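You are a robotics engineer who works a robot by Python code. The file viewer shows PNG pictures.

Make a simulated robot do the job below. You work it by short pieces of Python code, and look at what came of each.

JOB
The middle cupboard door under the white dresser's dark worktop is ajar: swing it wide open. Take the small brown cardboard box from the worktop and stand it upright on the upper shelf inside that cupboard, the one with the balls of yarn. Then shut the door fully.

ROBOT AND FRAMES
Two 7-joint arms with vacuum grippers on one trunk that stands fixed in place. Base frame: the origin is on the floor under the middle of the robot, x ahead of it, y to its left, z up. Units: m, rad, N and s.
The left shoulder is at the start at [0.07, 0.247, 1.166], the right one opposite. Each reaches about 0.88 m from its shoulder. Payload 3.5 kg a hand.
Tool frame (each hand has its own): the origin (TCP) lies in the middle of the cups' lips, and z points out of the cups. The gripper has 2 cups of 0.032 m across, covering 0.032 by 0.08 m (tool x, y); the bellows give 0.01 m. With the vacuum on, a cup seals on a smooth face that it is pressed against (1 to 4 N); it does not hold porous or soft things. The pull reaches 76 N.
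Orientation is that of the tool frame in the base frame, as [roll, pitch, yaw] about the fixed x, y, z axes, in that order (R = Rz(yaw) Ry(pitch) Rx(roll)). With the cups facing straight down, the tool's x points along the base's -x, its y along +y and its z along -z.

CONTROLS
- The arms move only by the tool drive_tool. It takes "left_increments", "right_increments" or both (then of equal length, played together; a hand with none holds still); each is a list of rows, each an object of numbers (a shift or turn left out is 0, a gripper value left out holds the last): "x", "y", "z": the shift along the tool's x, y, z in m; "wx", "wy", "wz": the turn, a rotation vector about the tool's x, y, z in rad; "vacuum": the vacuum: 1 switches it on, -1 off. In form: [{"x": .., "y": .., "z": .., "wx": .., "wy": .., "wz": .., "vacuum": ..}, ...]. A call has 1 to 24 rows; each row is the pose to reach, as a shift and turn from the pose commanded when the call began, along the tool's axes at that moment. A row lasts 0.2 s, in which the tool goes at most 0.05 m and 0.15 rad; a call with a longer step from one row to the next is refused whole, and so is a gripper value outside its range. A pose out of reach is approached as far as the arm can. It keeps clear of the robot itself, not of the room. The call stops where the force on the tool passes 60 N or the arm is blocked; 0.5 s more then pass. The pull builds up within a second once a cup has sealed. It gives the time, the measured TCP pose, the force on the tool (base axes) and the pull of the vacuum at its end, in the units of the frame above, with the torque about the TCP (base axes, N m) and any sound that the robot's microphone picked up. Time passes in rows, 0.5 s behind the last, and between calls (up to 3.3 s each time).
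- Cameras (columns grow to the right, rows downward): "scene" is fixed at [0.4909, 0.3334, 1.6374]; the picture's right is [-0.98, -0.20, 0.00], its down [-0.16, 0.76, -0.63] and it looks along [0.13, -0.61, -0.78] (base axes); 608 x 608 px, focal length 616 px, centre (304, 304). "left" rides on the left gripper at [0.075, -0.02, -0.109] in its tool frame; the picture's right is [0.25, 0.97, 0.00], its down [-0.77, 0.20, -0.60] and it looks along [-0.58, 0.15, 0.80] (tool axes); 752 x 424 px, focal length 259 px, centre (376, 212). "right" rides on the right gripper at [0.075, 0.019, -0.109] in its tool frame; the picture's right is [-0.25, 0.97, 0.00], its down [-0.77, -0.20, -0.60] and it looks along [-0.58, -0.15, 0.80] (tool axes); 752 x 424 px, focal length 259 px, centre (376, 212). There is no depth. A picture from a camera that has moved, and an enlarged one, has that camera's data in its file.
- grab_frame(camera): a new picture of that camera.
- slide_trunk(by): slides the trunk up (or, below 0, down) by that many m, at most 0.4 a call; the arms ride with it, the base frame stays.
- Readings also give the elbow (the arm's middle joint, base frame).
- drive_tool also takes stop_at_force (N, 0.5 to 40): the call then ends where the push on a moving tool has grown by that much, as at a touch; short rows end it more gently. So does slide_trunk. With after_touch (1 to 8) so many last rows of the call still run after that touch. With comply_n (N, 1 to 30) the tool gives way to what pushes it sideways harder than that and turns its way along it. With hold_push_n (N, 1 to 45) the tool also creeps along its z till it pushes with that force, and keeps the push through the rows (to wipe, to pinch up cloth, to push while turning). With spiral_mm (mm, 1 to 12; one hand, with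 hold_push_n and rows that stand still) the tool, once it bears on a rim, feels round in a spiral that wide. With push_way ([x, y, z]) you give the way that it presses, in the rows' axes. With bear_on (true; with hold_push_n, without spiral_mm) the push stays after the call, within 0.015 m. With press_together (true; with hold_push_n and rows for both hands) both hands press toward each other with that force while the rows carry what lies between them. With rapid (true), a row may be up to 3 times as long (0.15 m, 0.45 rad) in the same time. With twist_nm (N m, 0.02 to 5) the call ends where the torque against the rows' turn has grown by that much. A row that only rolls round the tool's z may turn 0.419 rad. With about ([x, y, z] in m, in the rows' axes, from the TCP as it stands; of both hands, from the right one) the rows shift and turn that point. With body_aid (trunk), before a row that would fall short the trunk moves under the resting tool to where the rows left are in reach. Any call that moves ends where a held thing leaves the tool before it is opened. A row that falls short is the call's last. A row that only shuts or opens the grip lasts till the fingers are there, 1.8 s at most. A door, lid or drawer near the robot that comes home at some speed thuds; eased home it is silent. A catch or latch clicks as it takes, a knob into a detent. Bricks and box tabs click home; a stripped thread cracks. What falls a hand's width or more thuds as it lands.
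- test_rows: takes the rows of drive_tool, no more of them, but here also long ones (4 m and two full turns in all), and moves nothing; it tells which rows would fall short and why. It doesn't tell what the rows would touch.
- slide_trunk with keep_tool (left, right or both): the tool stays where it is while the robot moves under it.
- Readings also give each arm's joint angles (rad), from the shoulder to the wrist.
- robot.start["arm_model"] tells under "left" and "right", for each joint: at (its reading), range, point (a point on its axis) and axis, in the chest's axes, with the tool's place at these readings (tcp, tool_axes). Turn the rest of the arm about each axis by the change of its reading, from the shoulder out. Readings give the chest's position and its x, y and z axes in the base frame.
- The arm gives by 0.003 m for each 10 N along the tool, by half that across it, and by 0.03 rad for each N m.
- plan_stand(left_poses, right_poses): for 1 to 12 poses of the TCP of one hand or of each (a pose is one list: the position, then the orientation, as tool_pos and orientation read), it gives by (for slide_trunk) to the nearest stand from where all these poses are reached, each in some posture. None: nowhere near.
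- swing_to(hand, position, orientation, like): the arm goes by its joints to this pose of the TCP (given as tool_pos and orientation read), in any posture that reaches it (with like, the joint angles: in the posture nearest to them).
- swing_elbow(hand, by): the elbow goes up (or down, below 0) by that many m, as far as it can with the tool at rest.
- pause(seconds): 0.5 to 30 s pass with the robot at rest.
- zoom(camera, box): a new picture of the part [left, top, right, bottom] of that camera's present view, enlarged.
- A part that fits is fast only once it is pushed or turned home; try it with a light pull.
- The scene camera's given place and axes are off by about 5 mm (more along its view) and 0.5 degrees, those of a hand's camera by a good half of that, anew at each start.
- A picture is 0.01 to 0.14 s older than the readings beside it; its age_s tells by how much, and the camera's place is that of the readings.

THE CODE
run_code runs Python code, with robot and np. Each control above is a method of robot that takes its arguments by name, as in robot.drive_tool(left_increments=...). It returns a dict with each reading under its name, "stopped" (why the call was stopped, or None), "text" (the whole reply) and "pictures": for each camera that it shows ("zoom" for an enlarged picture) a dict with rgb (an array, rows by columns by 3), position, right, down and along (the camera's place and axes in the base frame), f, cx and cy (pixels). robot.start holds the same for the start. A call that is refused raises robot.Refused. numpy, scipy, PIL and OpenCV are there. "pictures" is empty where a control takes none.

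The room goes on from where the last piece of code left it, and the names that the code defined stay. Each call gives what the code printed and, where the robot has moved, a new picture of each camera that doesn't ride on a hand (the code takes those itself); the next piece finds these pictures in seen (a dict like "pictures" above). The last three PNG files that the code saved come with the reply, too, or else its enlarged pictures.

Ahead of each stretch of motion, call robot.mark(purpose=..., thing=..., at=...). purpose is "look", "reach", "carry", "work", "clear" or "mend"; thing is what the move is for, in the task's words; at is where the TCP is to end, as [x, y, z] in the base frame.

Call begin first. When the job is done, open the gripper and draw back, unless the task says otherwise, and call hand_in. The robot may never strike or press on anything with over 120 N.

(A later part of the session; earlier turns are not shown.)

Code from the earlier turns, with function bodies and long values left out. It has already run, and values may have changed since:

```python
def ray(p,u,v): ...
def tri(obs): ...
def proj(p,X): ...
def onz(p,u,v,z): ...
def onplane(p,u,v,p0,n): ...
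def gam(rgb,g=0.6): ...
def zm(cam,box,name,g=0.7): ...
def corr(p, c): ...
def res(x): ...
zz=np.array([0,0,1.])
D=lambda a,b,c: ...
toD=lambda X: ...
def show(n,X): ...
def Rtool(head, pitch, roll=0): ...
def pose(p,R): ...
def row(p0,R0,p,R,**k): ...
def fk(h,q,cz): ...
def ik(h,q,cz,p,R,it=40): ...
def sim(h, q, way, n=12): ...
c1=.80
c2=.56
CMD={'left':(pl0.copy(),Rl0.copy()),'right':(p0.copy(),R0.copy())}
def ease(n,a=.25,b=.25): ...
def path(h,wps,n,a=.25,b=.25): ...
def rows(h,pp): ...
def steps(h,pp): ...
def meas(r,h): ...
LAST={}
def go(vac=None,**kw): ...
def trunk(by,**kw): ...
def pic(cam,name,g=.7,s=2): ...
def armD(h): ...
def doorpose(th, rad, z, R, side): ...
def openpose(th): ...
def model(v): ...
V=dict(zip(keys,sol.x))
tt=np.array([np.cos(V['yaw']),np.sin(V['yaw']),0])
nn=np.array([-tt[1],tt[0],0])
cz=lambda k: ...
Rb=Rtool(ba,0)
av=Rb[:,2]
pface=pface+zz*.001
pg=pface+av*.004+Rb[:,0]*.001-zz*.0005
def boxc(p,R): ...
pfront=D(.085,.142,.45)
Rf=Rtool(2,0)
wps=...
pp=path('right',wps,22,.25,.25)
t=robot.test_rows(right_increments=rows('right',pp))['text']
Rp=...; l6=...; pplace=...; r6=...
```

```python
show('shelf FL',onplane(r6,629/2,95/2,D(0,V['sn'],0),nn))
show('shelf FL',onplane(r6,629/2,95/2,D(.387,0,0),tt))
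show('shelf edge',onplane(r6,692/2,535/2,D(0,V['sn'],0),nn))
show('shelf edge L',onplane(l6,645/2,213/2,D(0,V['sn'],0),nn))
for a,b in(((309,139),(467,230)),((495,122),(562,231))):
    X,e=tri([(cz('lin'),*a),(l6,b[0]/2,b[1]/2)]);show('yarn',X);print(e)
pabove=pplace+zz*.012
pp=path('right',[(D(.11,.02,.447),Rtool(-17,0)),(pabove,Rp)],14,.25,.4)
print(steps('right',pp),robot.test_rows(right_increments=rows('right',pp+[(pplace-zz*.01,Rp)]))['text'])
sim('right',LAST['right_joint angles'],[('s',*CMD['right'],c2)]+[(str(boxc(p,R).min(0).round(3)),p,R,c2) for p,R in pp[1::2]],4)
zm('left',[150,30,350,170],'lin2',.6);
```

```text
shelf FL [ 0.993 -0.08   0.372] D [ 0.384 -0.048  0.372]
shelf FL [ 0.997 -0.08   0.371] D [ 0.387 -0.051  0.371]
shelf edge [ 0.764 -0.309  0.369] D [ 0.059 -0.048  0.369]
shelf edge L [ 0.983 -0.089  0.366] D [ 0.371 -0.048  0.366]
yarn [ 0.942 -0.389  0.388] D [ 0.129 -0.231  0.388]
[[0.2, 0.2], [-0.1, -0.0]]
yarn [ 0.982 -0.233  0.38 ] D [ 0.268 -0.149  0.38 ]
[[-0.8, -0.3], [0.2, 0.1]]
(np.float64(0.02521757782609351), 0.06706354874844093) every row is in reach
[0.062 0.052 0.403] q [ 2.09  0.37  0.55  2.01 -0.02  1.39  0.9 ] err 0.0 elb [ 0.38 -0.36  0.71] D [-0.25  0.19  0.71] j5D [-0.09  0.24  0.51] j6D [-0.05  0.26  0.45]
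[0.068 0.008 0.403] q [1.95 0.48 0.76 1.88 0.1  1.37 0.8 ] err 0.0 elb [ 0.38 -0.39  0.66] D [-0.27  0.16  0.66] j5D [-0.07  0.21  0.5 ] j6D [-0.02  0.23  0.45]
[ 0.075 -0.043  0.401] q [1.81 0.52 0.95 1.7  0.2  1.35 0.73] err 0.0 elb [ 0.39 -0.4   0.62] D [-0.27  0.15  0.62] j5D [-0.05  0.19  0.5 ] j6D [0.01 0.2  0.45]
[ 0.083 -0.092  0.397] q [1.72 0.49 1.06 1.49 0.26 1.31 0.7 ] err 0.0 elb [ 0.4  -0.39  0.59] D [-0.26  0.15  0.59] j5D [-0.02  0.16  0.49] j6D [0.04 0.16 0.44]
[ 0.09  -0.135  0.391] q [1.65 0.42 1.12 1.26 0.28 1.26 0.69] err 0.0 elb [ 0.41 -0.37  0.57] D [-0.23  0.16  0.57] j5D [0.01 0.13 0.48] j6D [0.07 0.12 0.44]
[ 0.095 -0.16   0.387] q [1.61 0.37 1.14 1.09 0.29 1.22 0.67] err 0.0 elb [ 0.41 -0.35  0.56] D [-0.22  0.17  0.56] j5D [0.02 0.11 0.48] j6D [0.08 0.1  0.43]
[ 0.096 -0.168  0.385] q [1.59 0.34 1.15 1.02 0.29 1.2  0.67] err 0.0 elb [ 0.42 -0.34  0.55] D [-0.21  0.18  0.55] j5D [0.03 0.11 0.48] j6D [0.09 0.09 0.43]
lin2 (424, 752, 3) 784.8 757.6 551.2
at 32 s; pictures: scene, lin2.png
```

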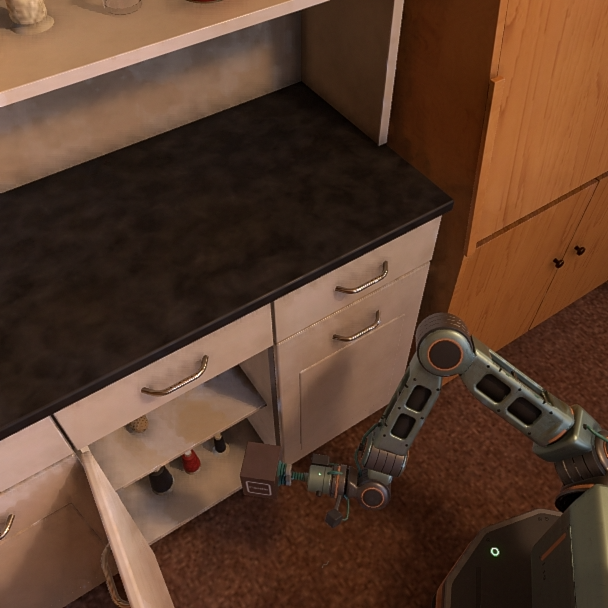

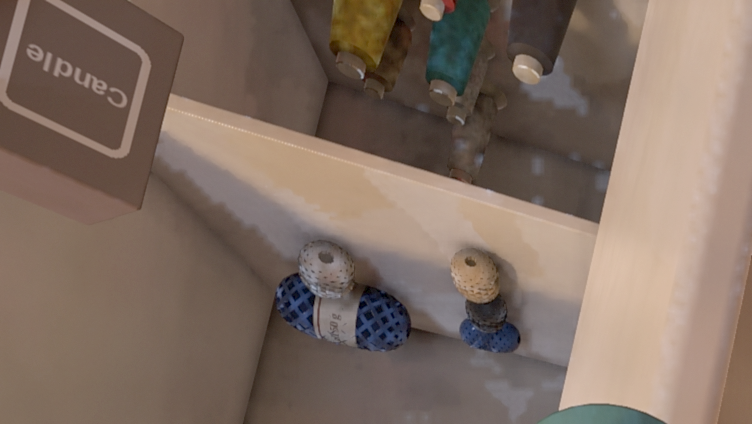

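```python
pplace=pplace-nn*.004;pabove=pplace+zz*.008
pp=path('right',[(D(.11,.02,.447),Rtool(-17,0)),(pabove,Rp)],14,.25,.4)
robot.mark(purpose='carry',thing='small brown cardboard box',at=(pplace-zz*.004).tolist())
r=go(right=pp)
if not r['stopped']:
    r=go(right=[(pabove-zz*.002*i,Rp) for i in range(1,12)],stop_at_force=2.5)
armD('right')
zm('left',[150,30,350,170],'lin3',.6);zm('scene',[130,340,290,500],'sin3',.6);r7=pic('right','r7')
```

```text
time: 35.6
left_tool_pos: [0.6717, 0.3052, 0.6193]
left_orientation: [-3.139, 0.868, 2.446]
left_ft_force: [0.1, 0.7, 0.2]
left_torque: [0.01, -0.01, 0.0]
left_pull: 0.0
left_joint angles: [2.632, 0.663, 0.384, 1.51, 0.133, -0.611, -1.009]
left_elbow: [0.2366, 0.4583, 0.7982]
right_tool_pos: [0.8492, -0.2904, 0.4275]
right_orientation: [1.577, -0.005, 1.017]
right_ft_force: [0.3, 0.0, -1.5]
right_torque: [0.0, 0.1, -0.01]
right_pull: 75.8
right_joint angles: [1.602, 0.328, 1.121, 0.997, 0.33, 1.169, 0.735]
right_elbow: [0.42, -0.334, 0.558]
right joints allow a turn about the tool's z of: [4.363, -5.411]
trunk travel left (down, up): [-0.056, 0.784]
chest position: [0.0009, 0.0007, 0.56]
chest axes: [[1.0, 0.0, -0.0004], [0.0, 1.0, -0.0001], [0.0004, 0.0001, 1.0]]
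time: 37.5
left_tool_pos: [0.6715, 0.3053, 0.6194]
left_orientation: [-3.139, 0.868, 2.446]
left_ft_force: [0.5, 0.0, -0.4]
left_torque: [0.0, -0.03, -0.03]
left_pull: 0.0
left_joint angles: [2.632, 0.663, 0.384, 1.51, 0.133, -0.609, -1.009]
left_elbow: [0.2366, 0.4583, 0.7982]
right_tool_pos: [0.8501, -0.2898, 0.4197]
right_orientation: [1.572, -0.004, 1.016]
right_ft_force: [-0.8, -0.8, 0.9]
right_torque: [0.03, -0.1, 0.01]
right_pull: 75.6
right_joint angles: [1.588, 0.318, 1.103, 0.981, 0.311, 1.169, 0.74]
right_elbow: [0.4191, -0.329, 0.5517]
right joints allow a turn about the tool's z of: [4.363, -5.411]
trunk travel left (down, up): [-0.055, 0.785]
chest position: [0.0007, 0.0007, 0.56]
chest axes: [[1.0, 0.0, 0.0], [0.0, 1.0, -0.0003], [0.0, 0.0003, 1.0]]
stopped in row 7 (right hand): the force on the tool changed by as much as was asked; the commanded pose now lies on the row's line, as far along as the tool got
right elbD [-0.201  0.18   0.552] j5D [0.032 0.108 0.468] j6D [0.09 0.09 0.42] tcpD [ 0.134 -0.096  0.42 ]
lin3 (424, 752, 3) 784.8 757.6 551.2
sin3 (608, 608, 3) 2342.8 661.2 -136.8
at 37 s; pictures: scene, lin3.png, sin3.png, r7.png
```

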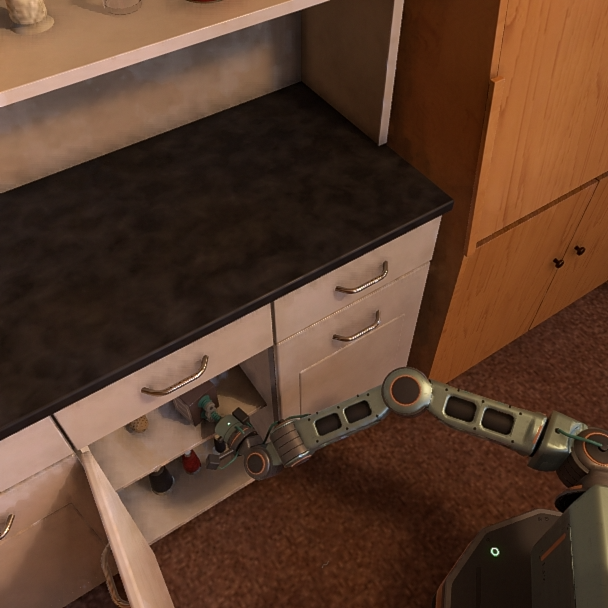

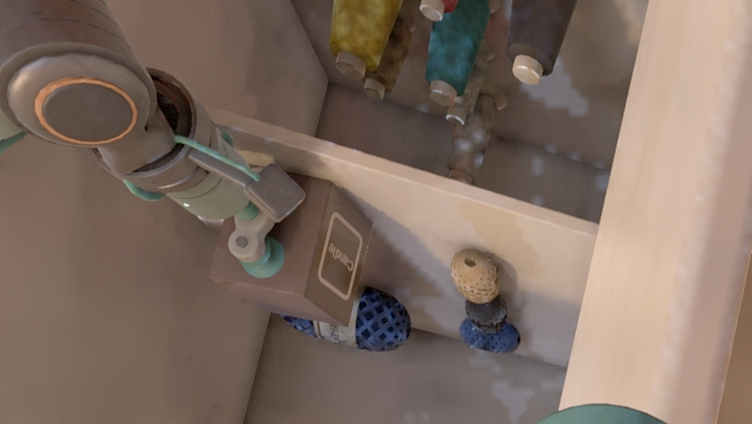

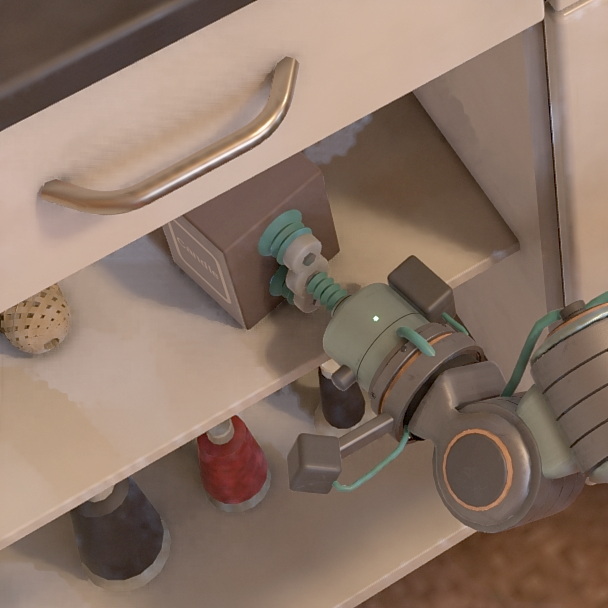

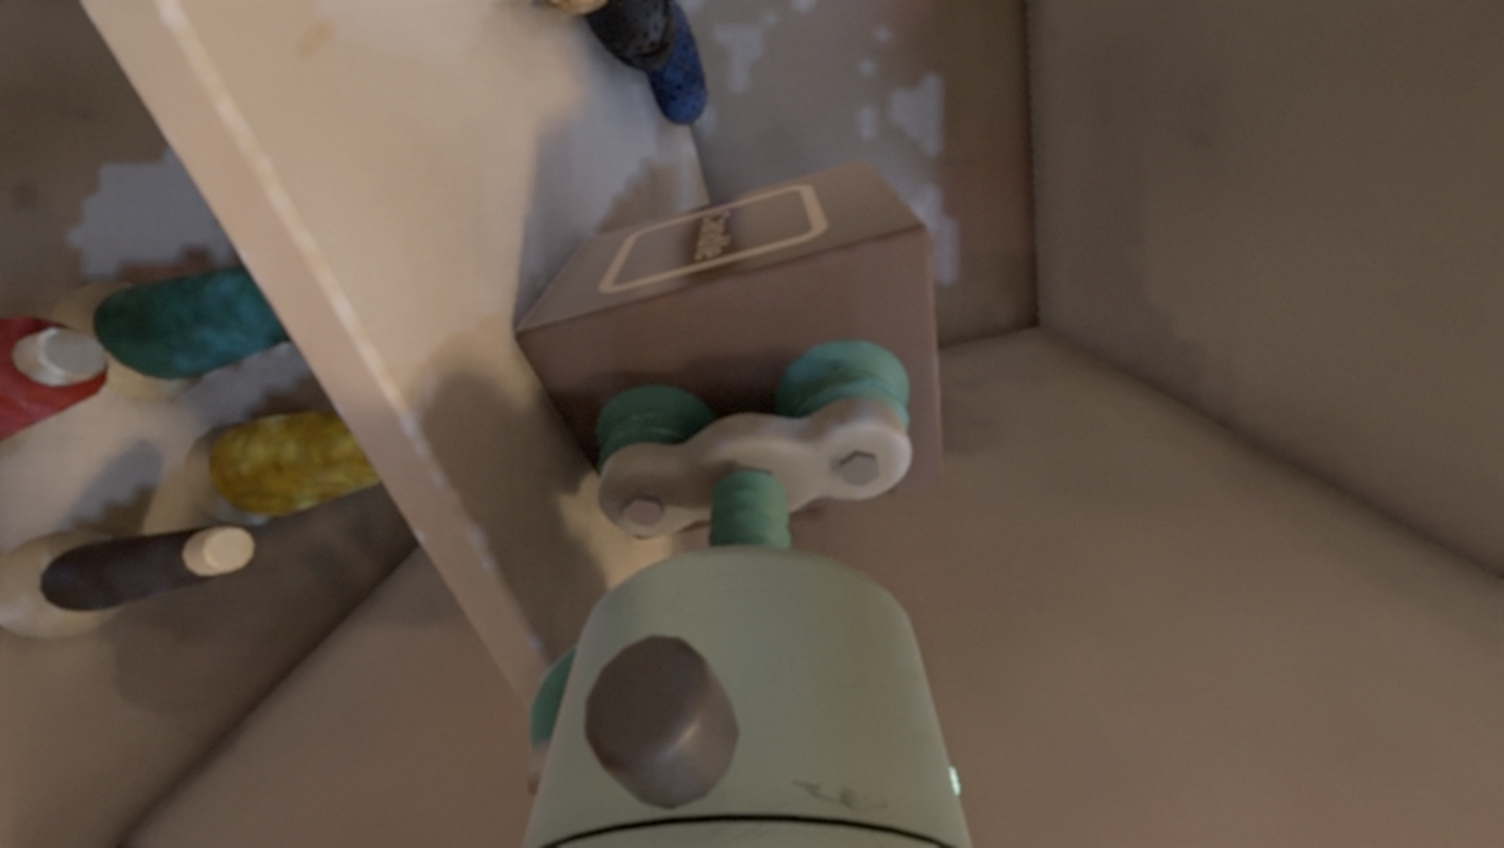

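```python
pc,Rc=CMD['right']
ppark=D(-.05,.125,.435);Rpark=Rtool(-14,0)
pp=[(pc,Rc)]*3+path('right',[(pc-Rc[:,2]*.05+zz*.005,Rc),(D(.075,.06,.435),Rtool(-22,0)),(ppark,Rpark)],15,.35,.25)
t=robot.test_rows(right_increments=rows('right',pp))['text'];print(steps('right',pp),t)
q=np.array(LAST['right_joint angles']);mn=1
for p,R in pp:
    q,e=ik('right',q,c2,p,R);pts=fk('right',q,c2)[2];mn=min(mn,toD(pts[3])[1])
    print(toD(p).round(3),q.round(2),toD(pts[3]).round(3),toD(pts[4]).round(3))
if t.startswith('every') and mn>.13:
    robot.mark(purpose='clear',thing='small brown cardboard box',at=ppark.tolist())
    r=go(right=pp,vac=('right',0,-1));armD('right')
    zm('left',[150,30,350,170],'lin4',.6);zm('scene',[110,340,290,520],'sin4',.6)
```

```text
(np.float64(0.030343010980329547), 0.04264896282096925) every row is in reach
[ 0.134 -0.096  0.42 ] [1.59 0.31 1.1  0.97 0.31 1.16 0.74] [-0.2    0.181  0.552] [0.033 0.107 0.468]
[ 0.134 -0.096  0.42 ] [1.59 0.31 1.1  0.97 0.31 1.16 0.74] [-0.2    0.181  0.552] [0.033 0.107 0.468]
[ 0.134 -0.096  0.42 ] [1.59 0.31 1.1  0.97 0.31 1.16 0.74] [-0.2    0.181  0.552] [0.033 0.107 0.468]
[ 0.134 -0.093  0.42 ] [1.59 0.32 1.11 0.99 0.32 1.18 0.74] [-0.201  0.18   0.553] [0.032 0.109 0.468]
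[ 0.132 -0.085  0.421] [1.59 0.33 1.12 1.03 0.33 1.21 0.74] [-0.205  0.178  0.554] [0.03  0.115 0.47 ]
[ 0.129 -0.071  0.422] [1.6  0.35 1.14 1.11 0.35 1.26 0.75] [-0.211  0.174  0.557] [0.027 0.124 0.473]
[ 0.124 -0.052  0.424] [1.6  0.38 1.18 1.2  0.39 1.33 0.76] [-0.219  0.17   0.558] [0.023 0.138 0.476]
[ 0.118 -0.028  0.427] [1.61 0.42 1.2  1.33 0.42 1.4  0.77] [-0.232  0.163  0.561] [0.013 0.155 0.48 ]
[0.108 0.001 0.43 ] [1.62 0.47 1.21 1.47 0.44 1.46 0.78] [-0.247  0.157  0.565] [-0.003  0.174  0.484]
[0.096 0.028 0.432] [1.62 0.51 1.22 1.61 0.46 1.52 0.78] [-0.262  0.151  0.567] [-0.021  0.192  0.487]
[0.081 0.053 0.434] [1.63 0.56 1.23 1.74 0.47 1.57 0.79] [-0.278  0.145  0.569] [-0.041  0.208  0.49 ]
[0.062 0.073 0.436] [1.64 0.61 1.22 1.86 0.48 1.62 0.8 ] [-0.295  0.141  0.571] [-0.064  0.221  0.491]
[0.038 0.089 0.436] [1.66 0.66 1.2  1.98 0.49 1.66 0.81] [-0.314  0.136  0.575] [-0.089  0.231  0.493]
[0.012 0.102 0.436] [1.69 0.72 1.15 2.09 0.51 1.69 0.85] [-0.334  0.133  0.582] [-0.117  0.24   0.494]
[-0.015  0.113  0.436] [1.73 0.77 1.09 2.19 0.54 1.71 0.91] [-0.353  0.132  0.591] [-0.142  0.247  0.497]
[-0.034  0.12   0.435] [1.77 0.8  1.05 2.26 0.58 1.72 0.97] [-0.366  0.131  0.598] [-0.161  0.252  0.499]
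[-0.046  0.124  0.435] [1.79 0.82 1.02 2.3  0.61 1.73 1.01] [-0.373  0.131  0.602] [-0.172  0.255  0.5  ]
[-0.05   0.125  0.435] [1.8  0.82 1.01 2.31 0.62 1.74 1.02] [-0.376  0.131  0.603] [-0.175  0.256  0.5  ]
time: 42.2
left_tool_pos: [0.6715, 0.3052, 0.6194]
left_orientation: [-3.139, 0.868, 2.446]
left_ft_force: [0.2, 0.9, -0.8]
left_torque: [0.0, 0.0, -0.01]
left_pull: 0.0
left_joint angles: [2.632, 0.663, 0.384, 1.51, 0.133, -0.611, -1.009]
left_elbow: [0.2366, 0.4583, 0.7982]
right_tool_pos: [0.5627, -0.2646, 0.4343]
right_orientation: [1.573, 0.002, 1.325]
right_ft_force: [0.7, -0.6, -0.4]
right_torque: [0.03, 0.04, 0.01]
right_pull: 0.0
right_joint angles: [1.796, 0.827, 1.011, 2.316, 0.595, 1.74, 0.995]
right_elbow: [0.3286, -0.4926, 0.5984]
right joints allow a turn about the tool's z of: [1.571, -3.84]
trunk travel left (down, up): [-0.055, 0.785]
chest position: [0.0008, 0.0006, 0.5599]
chest axes: [[1.0, 0.0, -0.0001], [0.0, 1.0, 0.0], [0.0001, 0.0, 1.0]]
right elbD [-0.377  0.131  0.602] j5D [-0.177  0.257  0.5  ] j6D [-0.148  0.29   0.436] tcpD [-0.051  0.126  0.434]
lin4 (424, 752, 3) 784.8 757.6 551.2
sin4 (608, 608, 3) 2082.5 655.3 -121.6
at 42 s; pictures: scene, lin4.png, sin4.png
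```

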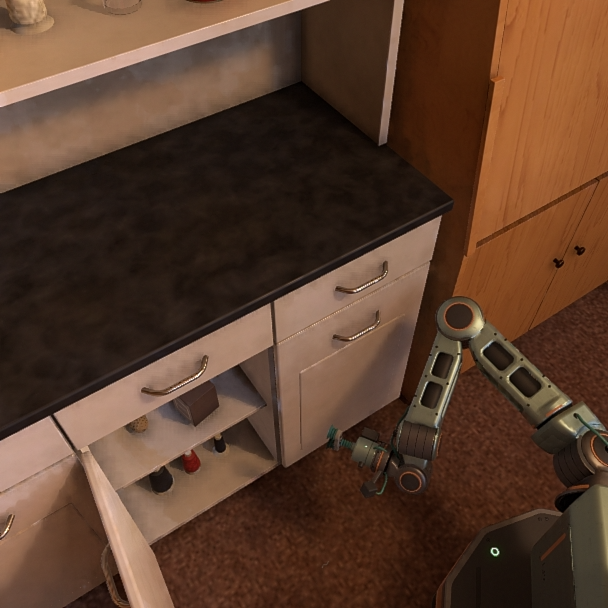

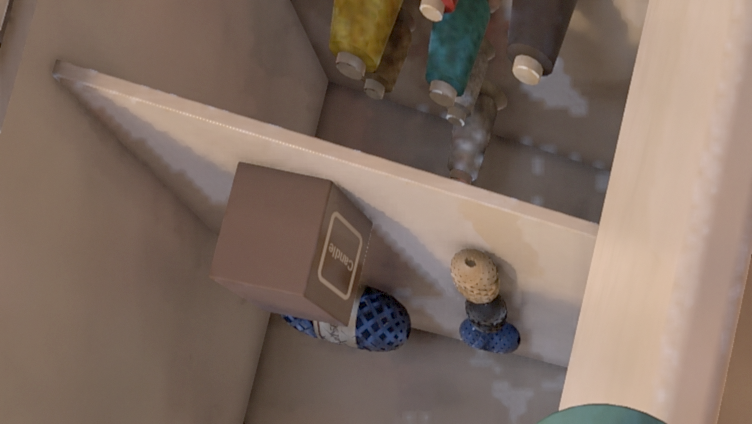

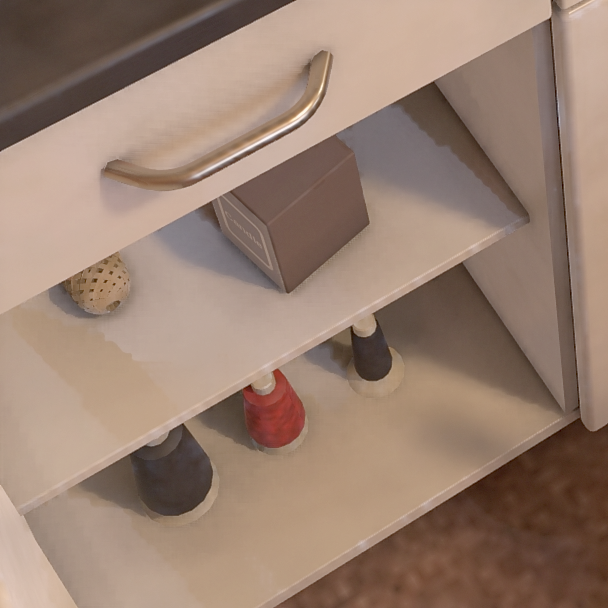

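```python
l8=pic('left','l8')
show('door outer edge',onplane(l8,770/2,100/2,D(0,.386,0),nn));show('door inner edge',onplane(l8,712/2,100/2,D(0,.39,0),nn))
hd=np.degrees(V['yaw'])-90
def closepose(th):
    s=min(1,max(0,(96-th)/90))
    return doorpose(th,.357-.035*s,.62,Rtool(hd-3*(1-s),36*(1-s),-90),-1)
pb,Rb2=closepose(96);pb=pb+tt*.008
ppA=path('left',[(D(.472,.415,.62),Rtool(hd-1,38,-90)),(pb,Rb2)],7,.3,.3)
for p,R in ppA: print(toD(p).round(3),toD(p-R[:,1]*.024).round(3))
print(robot.test_rows(left_increments=rows('left',ppA+[closepose(t) for t in(90,80,70,60,50,40,30,20,10,4,0,-2)]))['text'])
sim('left',LAST['left_joint angles'],[('s',*CMD['left'],c2),('b',pb,Rb2,c2)]+[(str(t)+str(toD(closepose(t)[0]).round(3)),*closepose(t),c2) for t in(80,60,40,20,4,-2)],6);
```

```text
door outer edge [0.716 0.258 0.491] D [0.427 0.386 0.491]
door inner edge [0.698 0.245 0.502] D [0.405 0.39  0.502]
[0.436 0.448 0.62 ] [0.412 0.446 0.62 ]
[0.451 0.437 0.62 ] [0.427 0.436 0.62 ]
[0.468 0.421 0.62 ] [0.444 0.421 0.62 ]
[0.477 0.4   0.62 ] [0.453 0.401 0.62 ]
[0.478 0.376 0.62 ] [0.454 0.377 0.62 ]
[0.476 0.357 0.62 ] [0.452 0.358 0.62 ]
[0.475 0.351 0.62 ] [0.451 0.352 0.62 ]
every row is in reach
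b q [ 2.24  0.5   0.58  0.97 -0.04 -0.84 -1.  ] err 0.0 elb [0.34 0.4  0.74] D [0.26 0.76 0.74] j5D [0.44 0.57 0.74] j6D [0.48 0.5  0.73]
80[0.368 0.352 0.62 ] q [ 2.46  0.61  0.58  1.53 -0.02 -0.43 -0.98] err 0.0 elb [0.28 0.44 0.78] D [0.25 0.82 0.78] j5D [0.35 0.59 0.73] j6D [0.37 0.52 0.71]
60[0.248 0.314 0.62 ] q [ 2.49  0.55  0.68  1.84 -0.03 -0.01 -0.88] err 0.0 elb [0.28 0.42 0.8 ] D [0.23 0.81 0.8 ] j5D [0.26 0.56 0.72] j6D [0.25 0.49 0.69]
40[0.15  0.235 0.62 ] q [ 2.4   0.32  0.82  1.84 -0.04  0.32 -0.76] err 0.0 elb [0.32 0.34 0.8 ] D [0.2  0.72 0.8 ] j5D [0.17 0.49 0.7 ] j6D [0.15 0.42 0.66]
20[0.087 0.125 0.62 ] q [ 2.23  0.02  0.91  1.53 -0.04  0.45 -0.71] err 0.0 elb [0.36 0.23 0.76] D [0.16 0.62 0.76] j5D [0.11 0.38 0.67] j6D [0.09 0.31 0.64]
4[0.069 0.025 0.62 ] q [ 2.04 -0.23  0.91  1.03 -0.08  0.35 -0.73] err 0.0 elb [0.38 0.14 0.7 ] D [0.11 0.54 0.7 ] j5D [0.09 0.29 0.64] j6D [0.07 0.22 0.62]
-2[ 0.068 -0.01   0.62 ] q [ 1.94 -0.35  0.9   0.74 -0.07  0.21 -0.73] err 0.0 elb [0.38 0.1  0.66] D [0.08 0.51 0.66] j5D [0.08 0.26 0.63] j6D [0.07 0.18 0.62]
at 42 s; pictures: scene, l8.png
```

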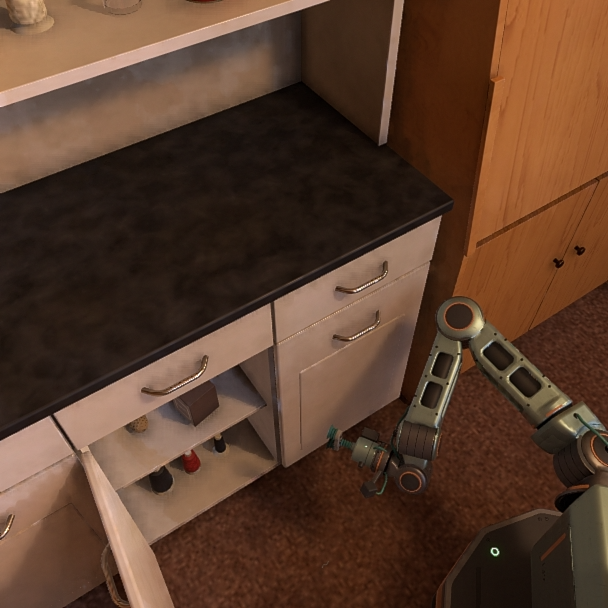

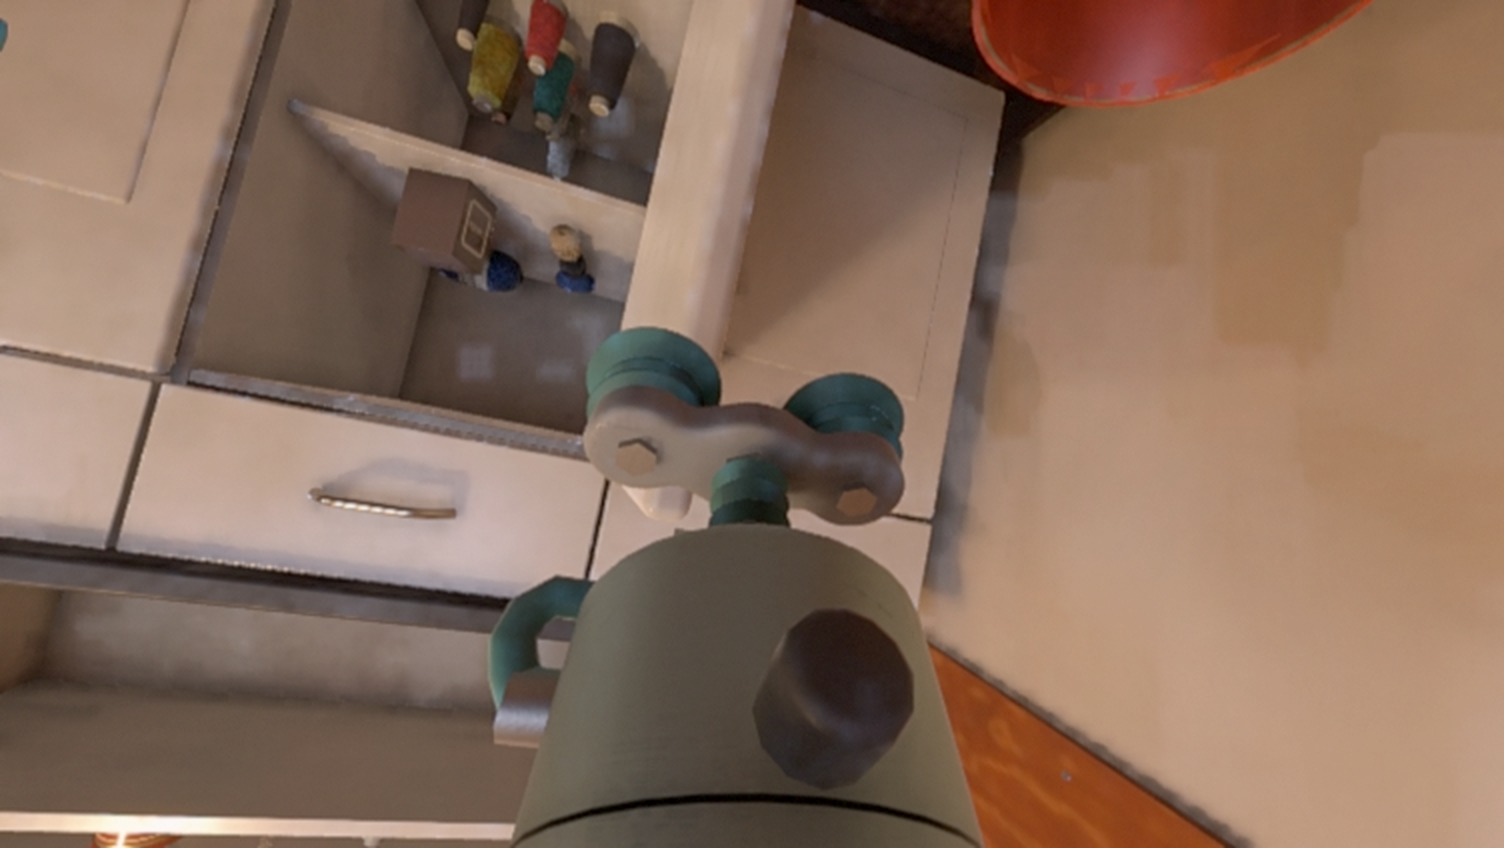

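```python
pb=pb+tt*.002
ppA=path('left',[(D(.476,.417,.62),Rtool(hd-1,38,-90)),(pb,Rb2)],7,.3,.3)
robot.mark(purpose='reach',thing='middle cupboard door',at=pb.tolist())
r=go(left=ppA)
if not r['stopped'] and np.linalg.norm(r['left_ft_force'])<3:
    pp=path('left',[closepose(t) for t in np.linspace(89,4,13)],24,.25,.35)
    robot.mark(purpose='work',thing='middle cupboard door',at=closepose(0)[0].tolist())
    r=go(left=pp)
armD('left');l9=pic('left','l9');r9=pic('right','r9')
```

```text
time: 44.0
left_tool_pos: [0.7758, 0.2677, 0.619]
left_orientation: [-3.138, 0.937, 2.308]
left_ft_force: [0.5, -0.2, -0.5]
left_torque: [-0.01, 0.04, 0.02]
left_pull: 0.0
left_joint angles: [2.241, 0.496, 0.571, 0.962, -0.051, -0.848, -0.993]
left_elbow: [0.3391, 0.4001, 0.7407]
right_tool_pos: [0.5626, -0.2645, 0.434]
right_orientation: [1.576, 0.001, 1.324]
right_ft_force: [0.4, 0.1, 0.3]
right_torque: [0.0, 0.02, 0.01]
right_pull: 0.0
right_joint angles: [1.794, 0.827, 1.012, 2.316, 0.593, 1.74, 0.993]
right_elbow: [0.3282, -0.4935, 0.5997]
left joints allow a turn about the tool's z of: [3.142, -5.236]
trunk travel left (down, up): [-0.055, 0.785]
chest position: [0.0008, 0.0006, 0.5599]
chest axes: [[1.0, 0.0001, -0.0002], [-0.0001, 1.0, 0.0], [0.0002, 0.0, 1.0]]
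time: 49.2
left_tool_pos: [0.7185, -0.2531, 0.6185]
left_orientation: [-2.323, 1.563, -3.111]
left_ft_force: [-1.5, 0.2, 0.4]
left_torque: [0.01, 0.02, 0.01]
left_pull: 0.1
left_joint angles: [2.044, -0.239, 0.901, 1.023, -0.086, 0.342, -0.709]
left_elbow: [0.3832, 0.1394, 0.6982]
right_tool_pos: [0.5626, -0.2646, 0.434]
right_orientation: [1.576, 0.001, 1.324]
right_ft_force: [-0.2, -0.2, 0.0]
right_torque: [0.0, -0.03, 0.01]
right_pull: 0.1
right_joint angles: [1.794, 0.826, 1.011, 2.314, 0.595, 1.742, 0.997]
right_elbow: [0.3306, -0.4929, 0.6028]
left joints allow a turn about the tool's z of: [0.524, -5.585]
trunk travel left (down, up): [-0.055, 0.785]
chest position: [0.0008, 0.0005, 0.5605]
chest axes: [[1.0, 0.0, -0.0002], [0.0, 1.0, 0.0002], [0.0002, -0.0002, 1.0]]
left elbD [0.107 0.538 0.699] j5D [0.086 0.288 0.641] j6D [0.068 0.215 0.621] tcpD [0.067 0.023 0.618]
at 49 s; pictures: scene, l9.png, r9.png
```

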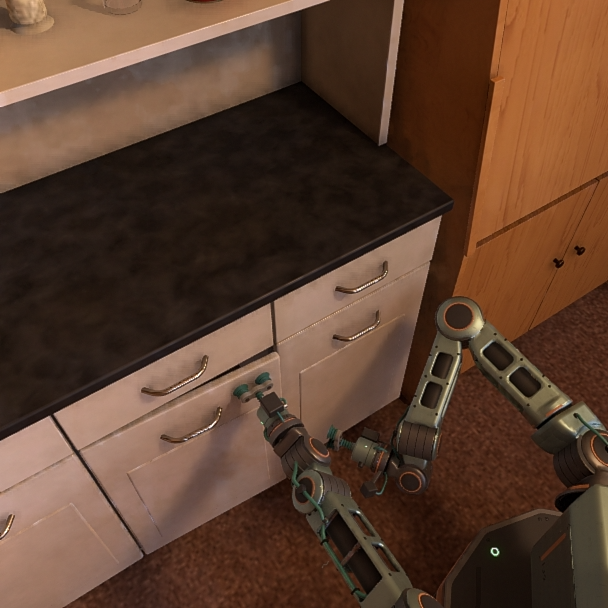

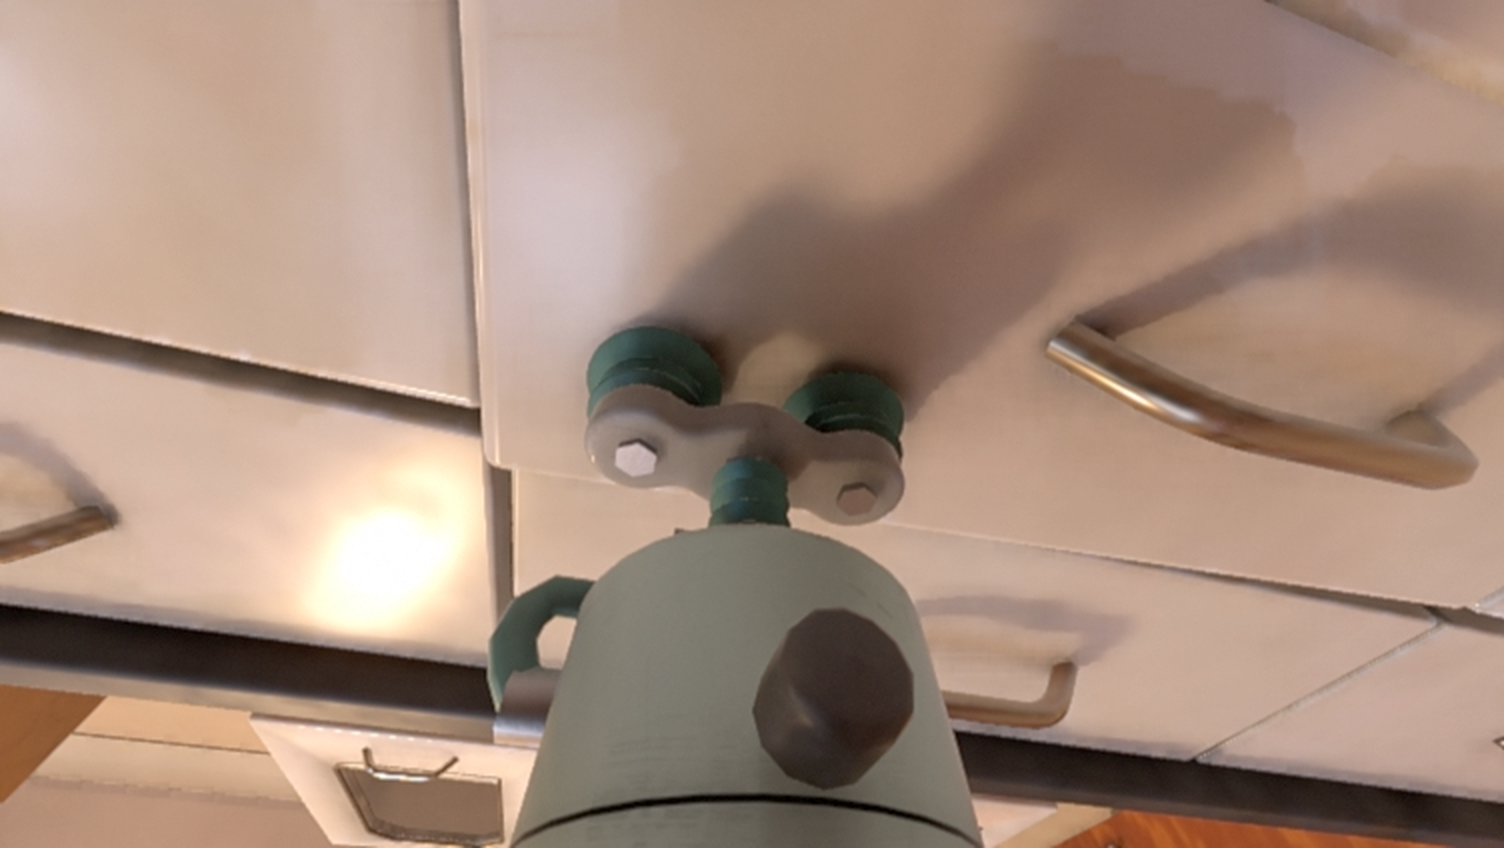

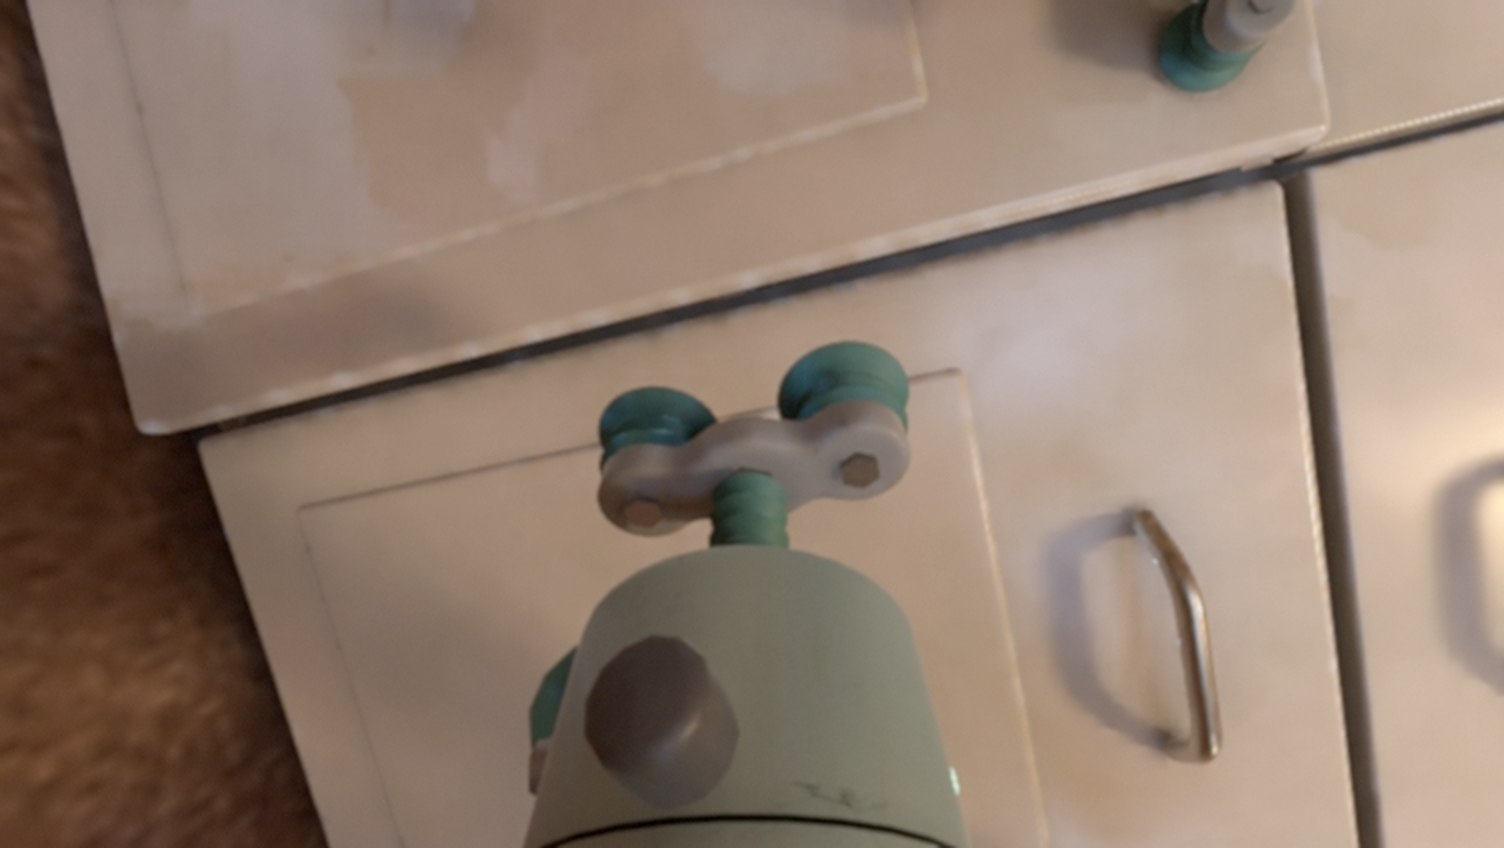

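```python
pc,Rc=CMD['left']
ds=np.cumsum([.004]*5+[.002]*9)
r=go(left=[(pc-nn*d,Rc) for d in ds],stop_at_force=8);armD('left')
zm('scene',[200,290,360,450],'sshut',.7);r10=pic('right','r10')
```

```text
time: 52.7
left_tool_pos: [0.7417, -0.2756, 0.6193]
left_orientation: [-2.202, 1.562, -2.992]
left_ft_force: [-3.7, 3.2, -0.8]
left_torque: [-0.02, -0.01, -0.05]
left_pull: 0.1
left_joint angles: [1.955, -0.347, 0.881, 0.754, -0.079, 0.211, -0.7]
left_elbow: [0.3814, 0.1018, 0.6662]
right_tool_pos: [0.5625, -0.2647, 0.4342]
right_orientation: [1.574, 0.001, 1.324]
right_ft_force: [-0.2, -0.3, 0.1]
right_torque: [-0.03, 0.0, 0.0]
right_pull: 0.1
right_joint angles: [1.796, 0.827, 1.011, 2.314, 0.595, 1.742, 0.997]
right_elbow: [0.3288, -0.4932, 0.6009]
left joints allow a turn about the tool's z of: [0.175, -5.411]
trunk travel left (down, up): [-0.056, 0.784]
chest position: [0.0007, 0.0006, 0.5605]
chest axes: [[1.0, -0.0001, 0.0], [0.0001, 1.0, -0.0001], [0.0, 0.0001, 1.0]]
heard: click
stopped in row 14 (left hand): the force on the tool changed by as much as was asked; the commanded pose now lies on the row's line, as far along as the tool got
left elbD [0.081 0.514 0.665] j5D [0.08  0.258 0.633] j6D [0.069 0.182 0.621] tcpD [ 0.068 -0.009  0.619]
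sshut (608, 608, 3) 2342.8 395.2 53.2
at 53 s; pictures: scene, sshut.png, r10.png
```

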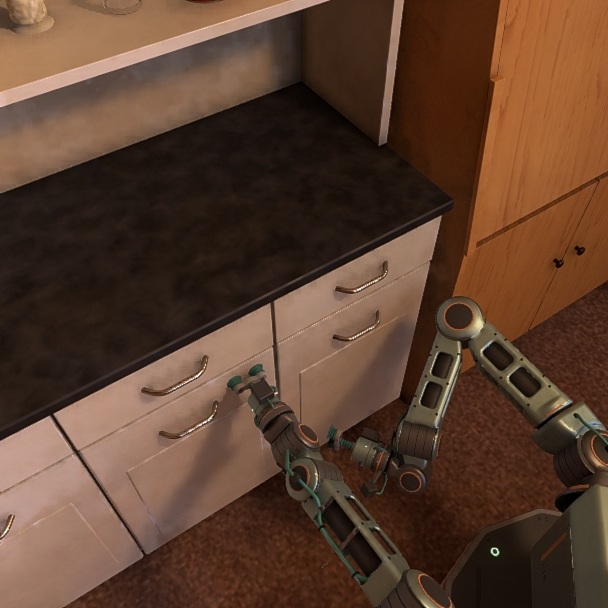

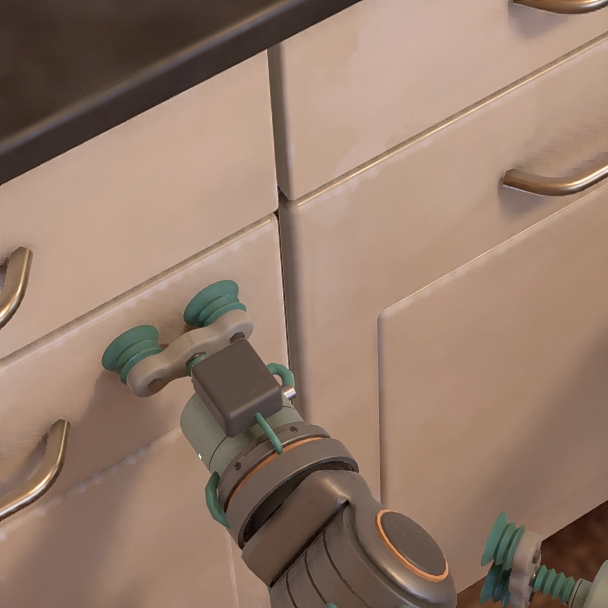

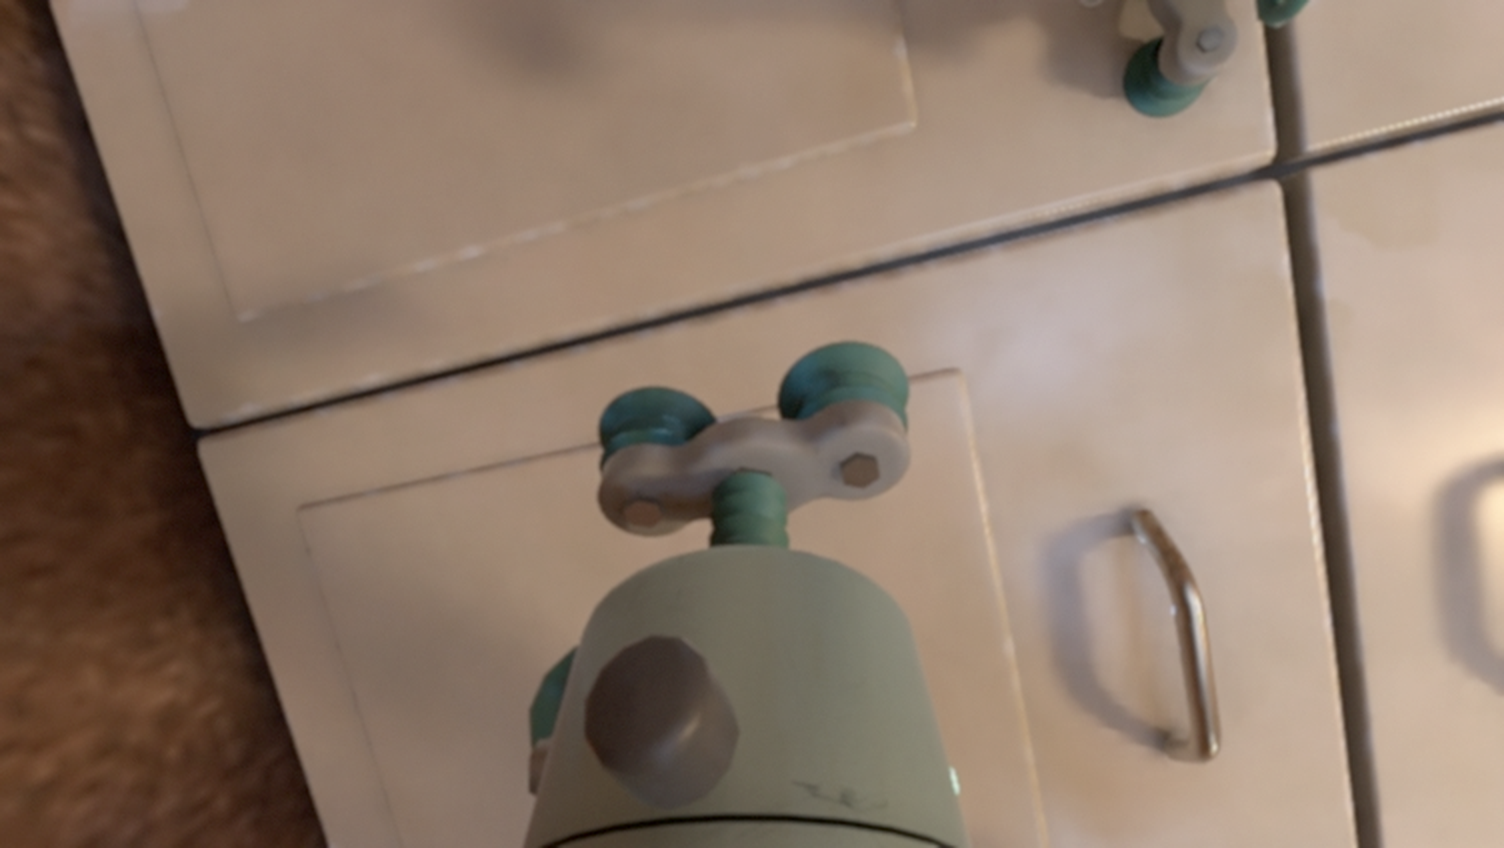

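```python
pc,Rc=CMD['left'];pe=pc+nn*.15+tt*.02
robot.mark(purpose='clear',thing='middle cupboard door',at=pe.tolist())
r=go(left=path('left',[(pe,Rc)],8,.35,.35));armD('left')
zm('scene',[60,270,360,570],'sshut2',.7);r11=pic('right','r11')
```

```text
time: 54.7
left_tool_pos: [0.6493, -0.1573, 0.6191]
left_orientation: [-2.269, 1.564, -3.055]
left_ft_force: [0.1, -0.1, 0.4]
left_torque: [-0.02, 0.0, -0.02]
left_pull: 0.0
left_joint angles: [2.238, 0.042, 0.859, 1.609, -0.175, 0.586, -0.759]
left_elbow: [0.3685, 0.2383, 0.7649]
right_tool_pos: [0.5626, -0.2645, 0.434]
right_orientation: [1.574, 0.001, 1.324]
right_ft_force: [-1.3, -0.2, -0.1]
right_torque: [0.01, -0.01, 0.03]
right_pull: 0.1
right_joint angles: [1.796, 0.826, 1.011, 2.314, 0.595, 1.742, 0.997]
right_elbow: [0.3296, -0.4915, 0.6044]
left joints allow a turn about the tool's z of: [1.222, -5.236]
trunk travel left (down, up): [-0.056, 0.784]
chest position: [0.0008, 0.0005, 0.5604]
chest axes: [[1.0, 0.0, -0.0001], [0.0, 1.0, 0.0001], [0.0001, -0.0001, 1.0]]
left elbD [0.165 0.622 0.766] j5D [0.117 0.395 0.652] j6D [0.087 0.331 0.621] tcpD [0.086 0.14  0.619]
sshut2 (608, 608, 3) 1249.5 494.5 68.9
at 55 s; pictures: scene, sshut2.png, r11.png
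```

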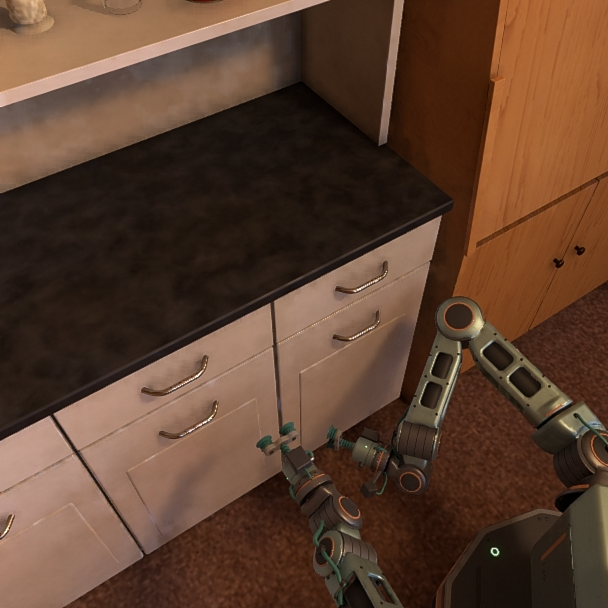

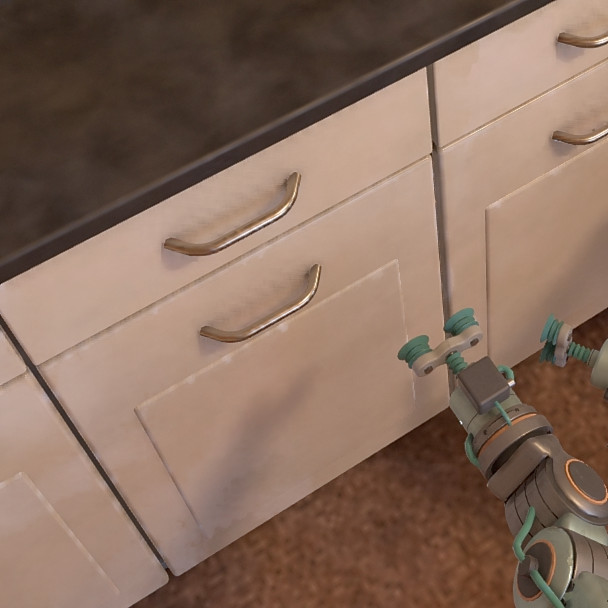

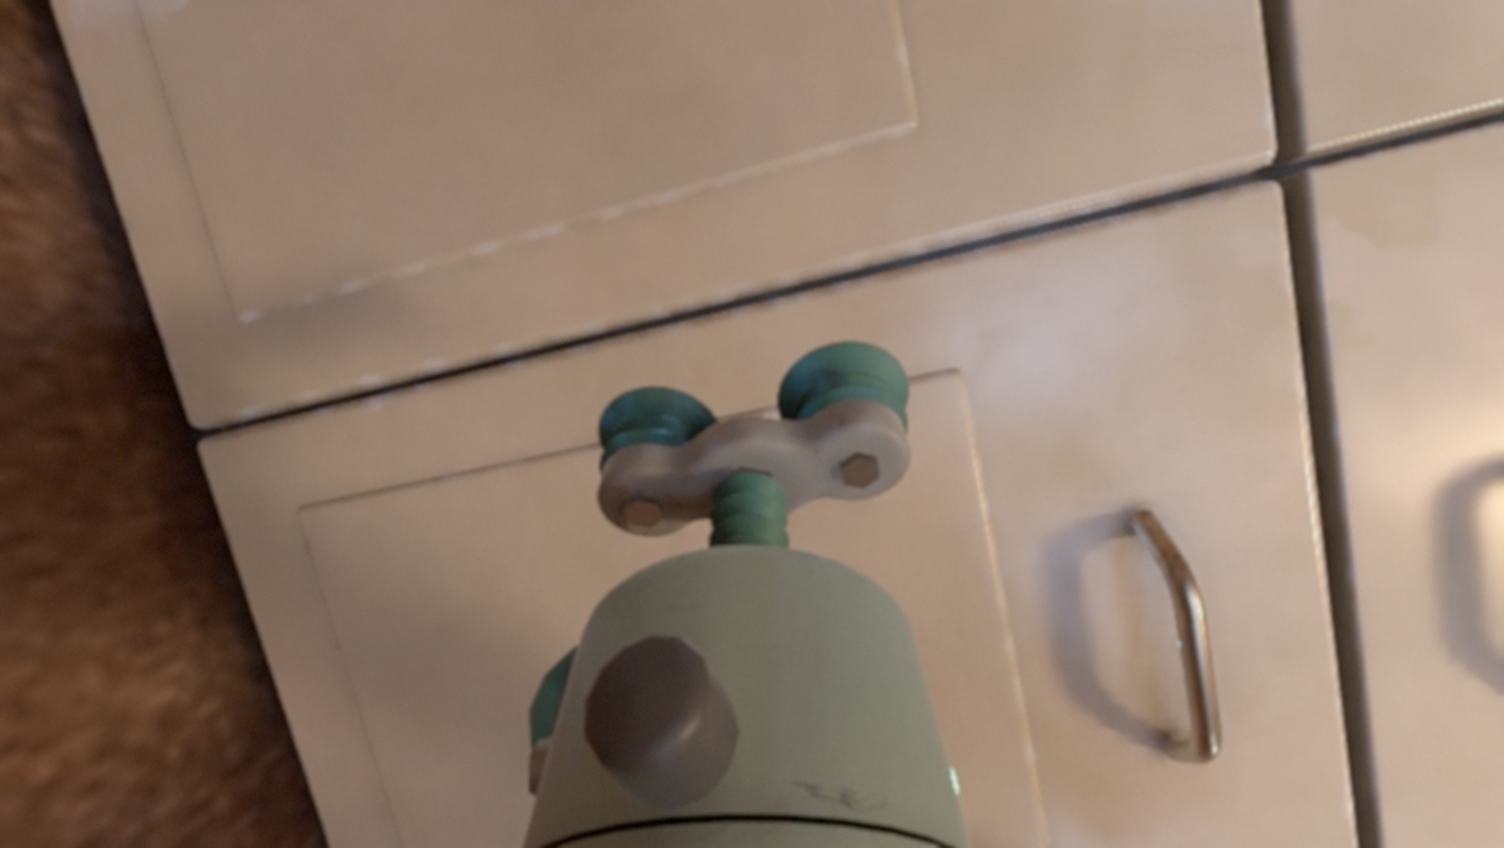

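Request:
hand_in()

```text
Handed in.
```

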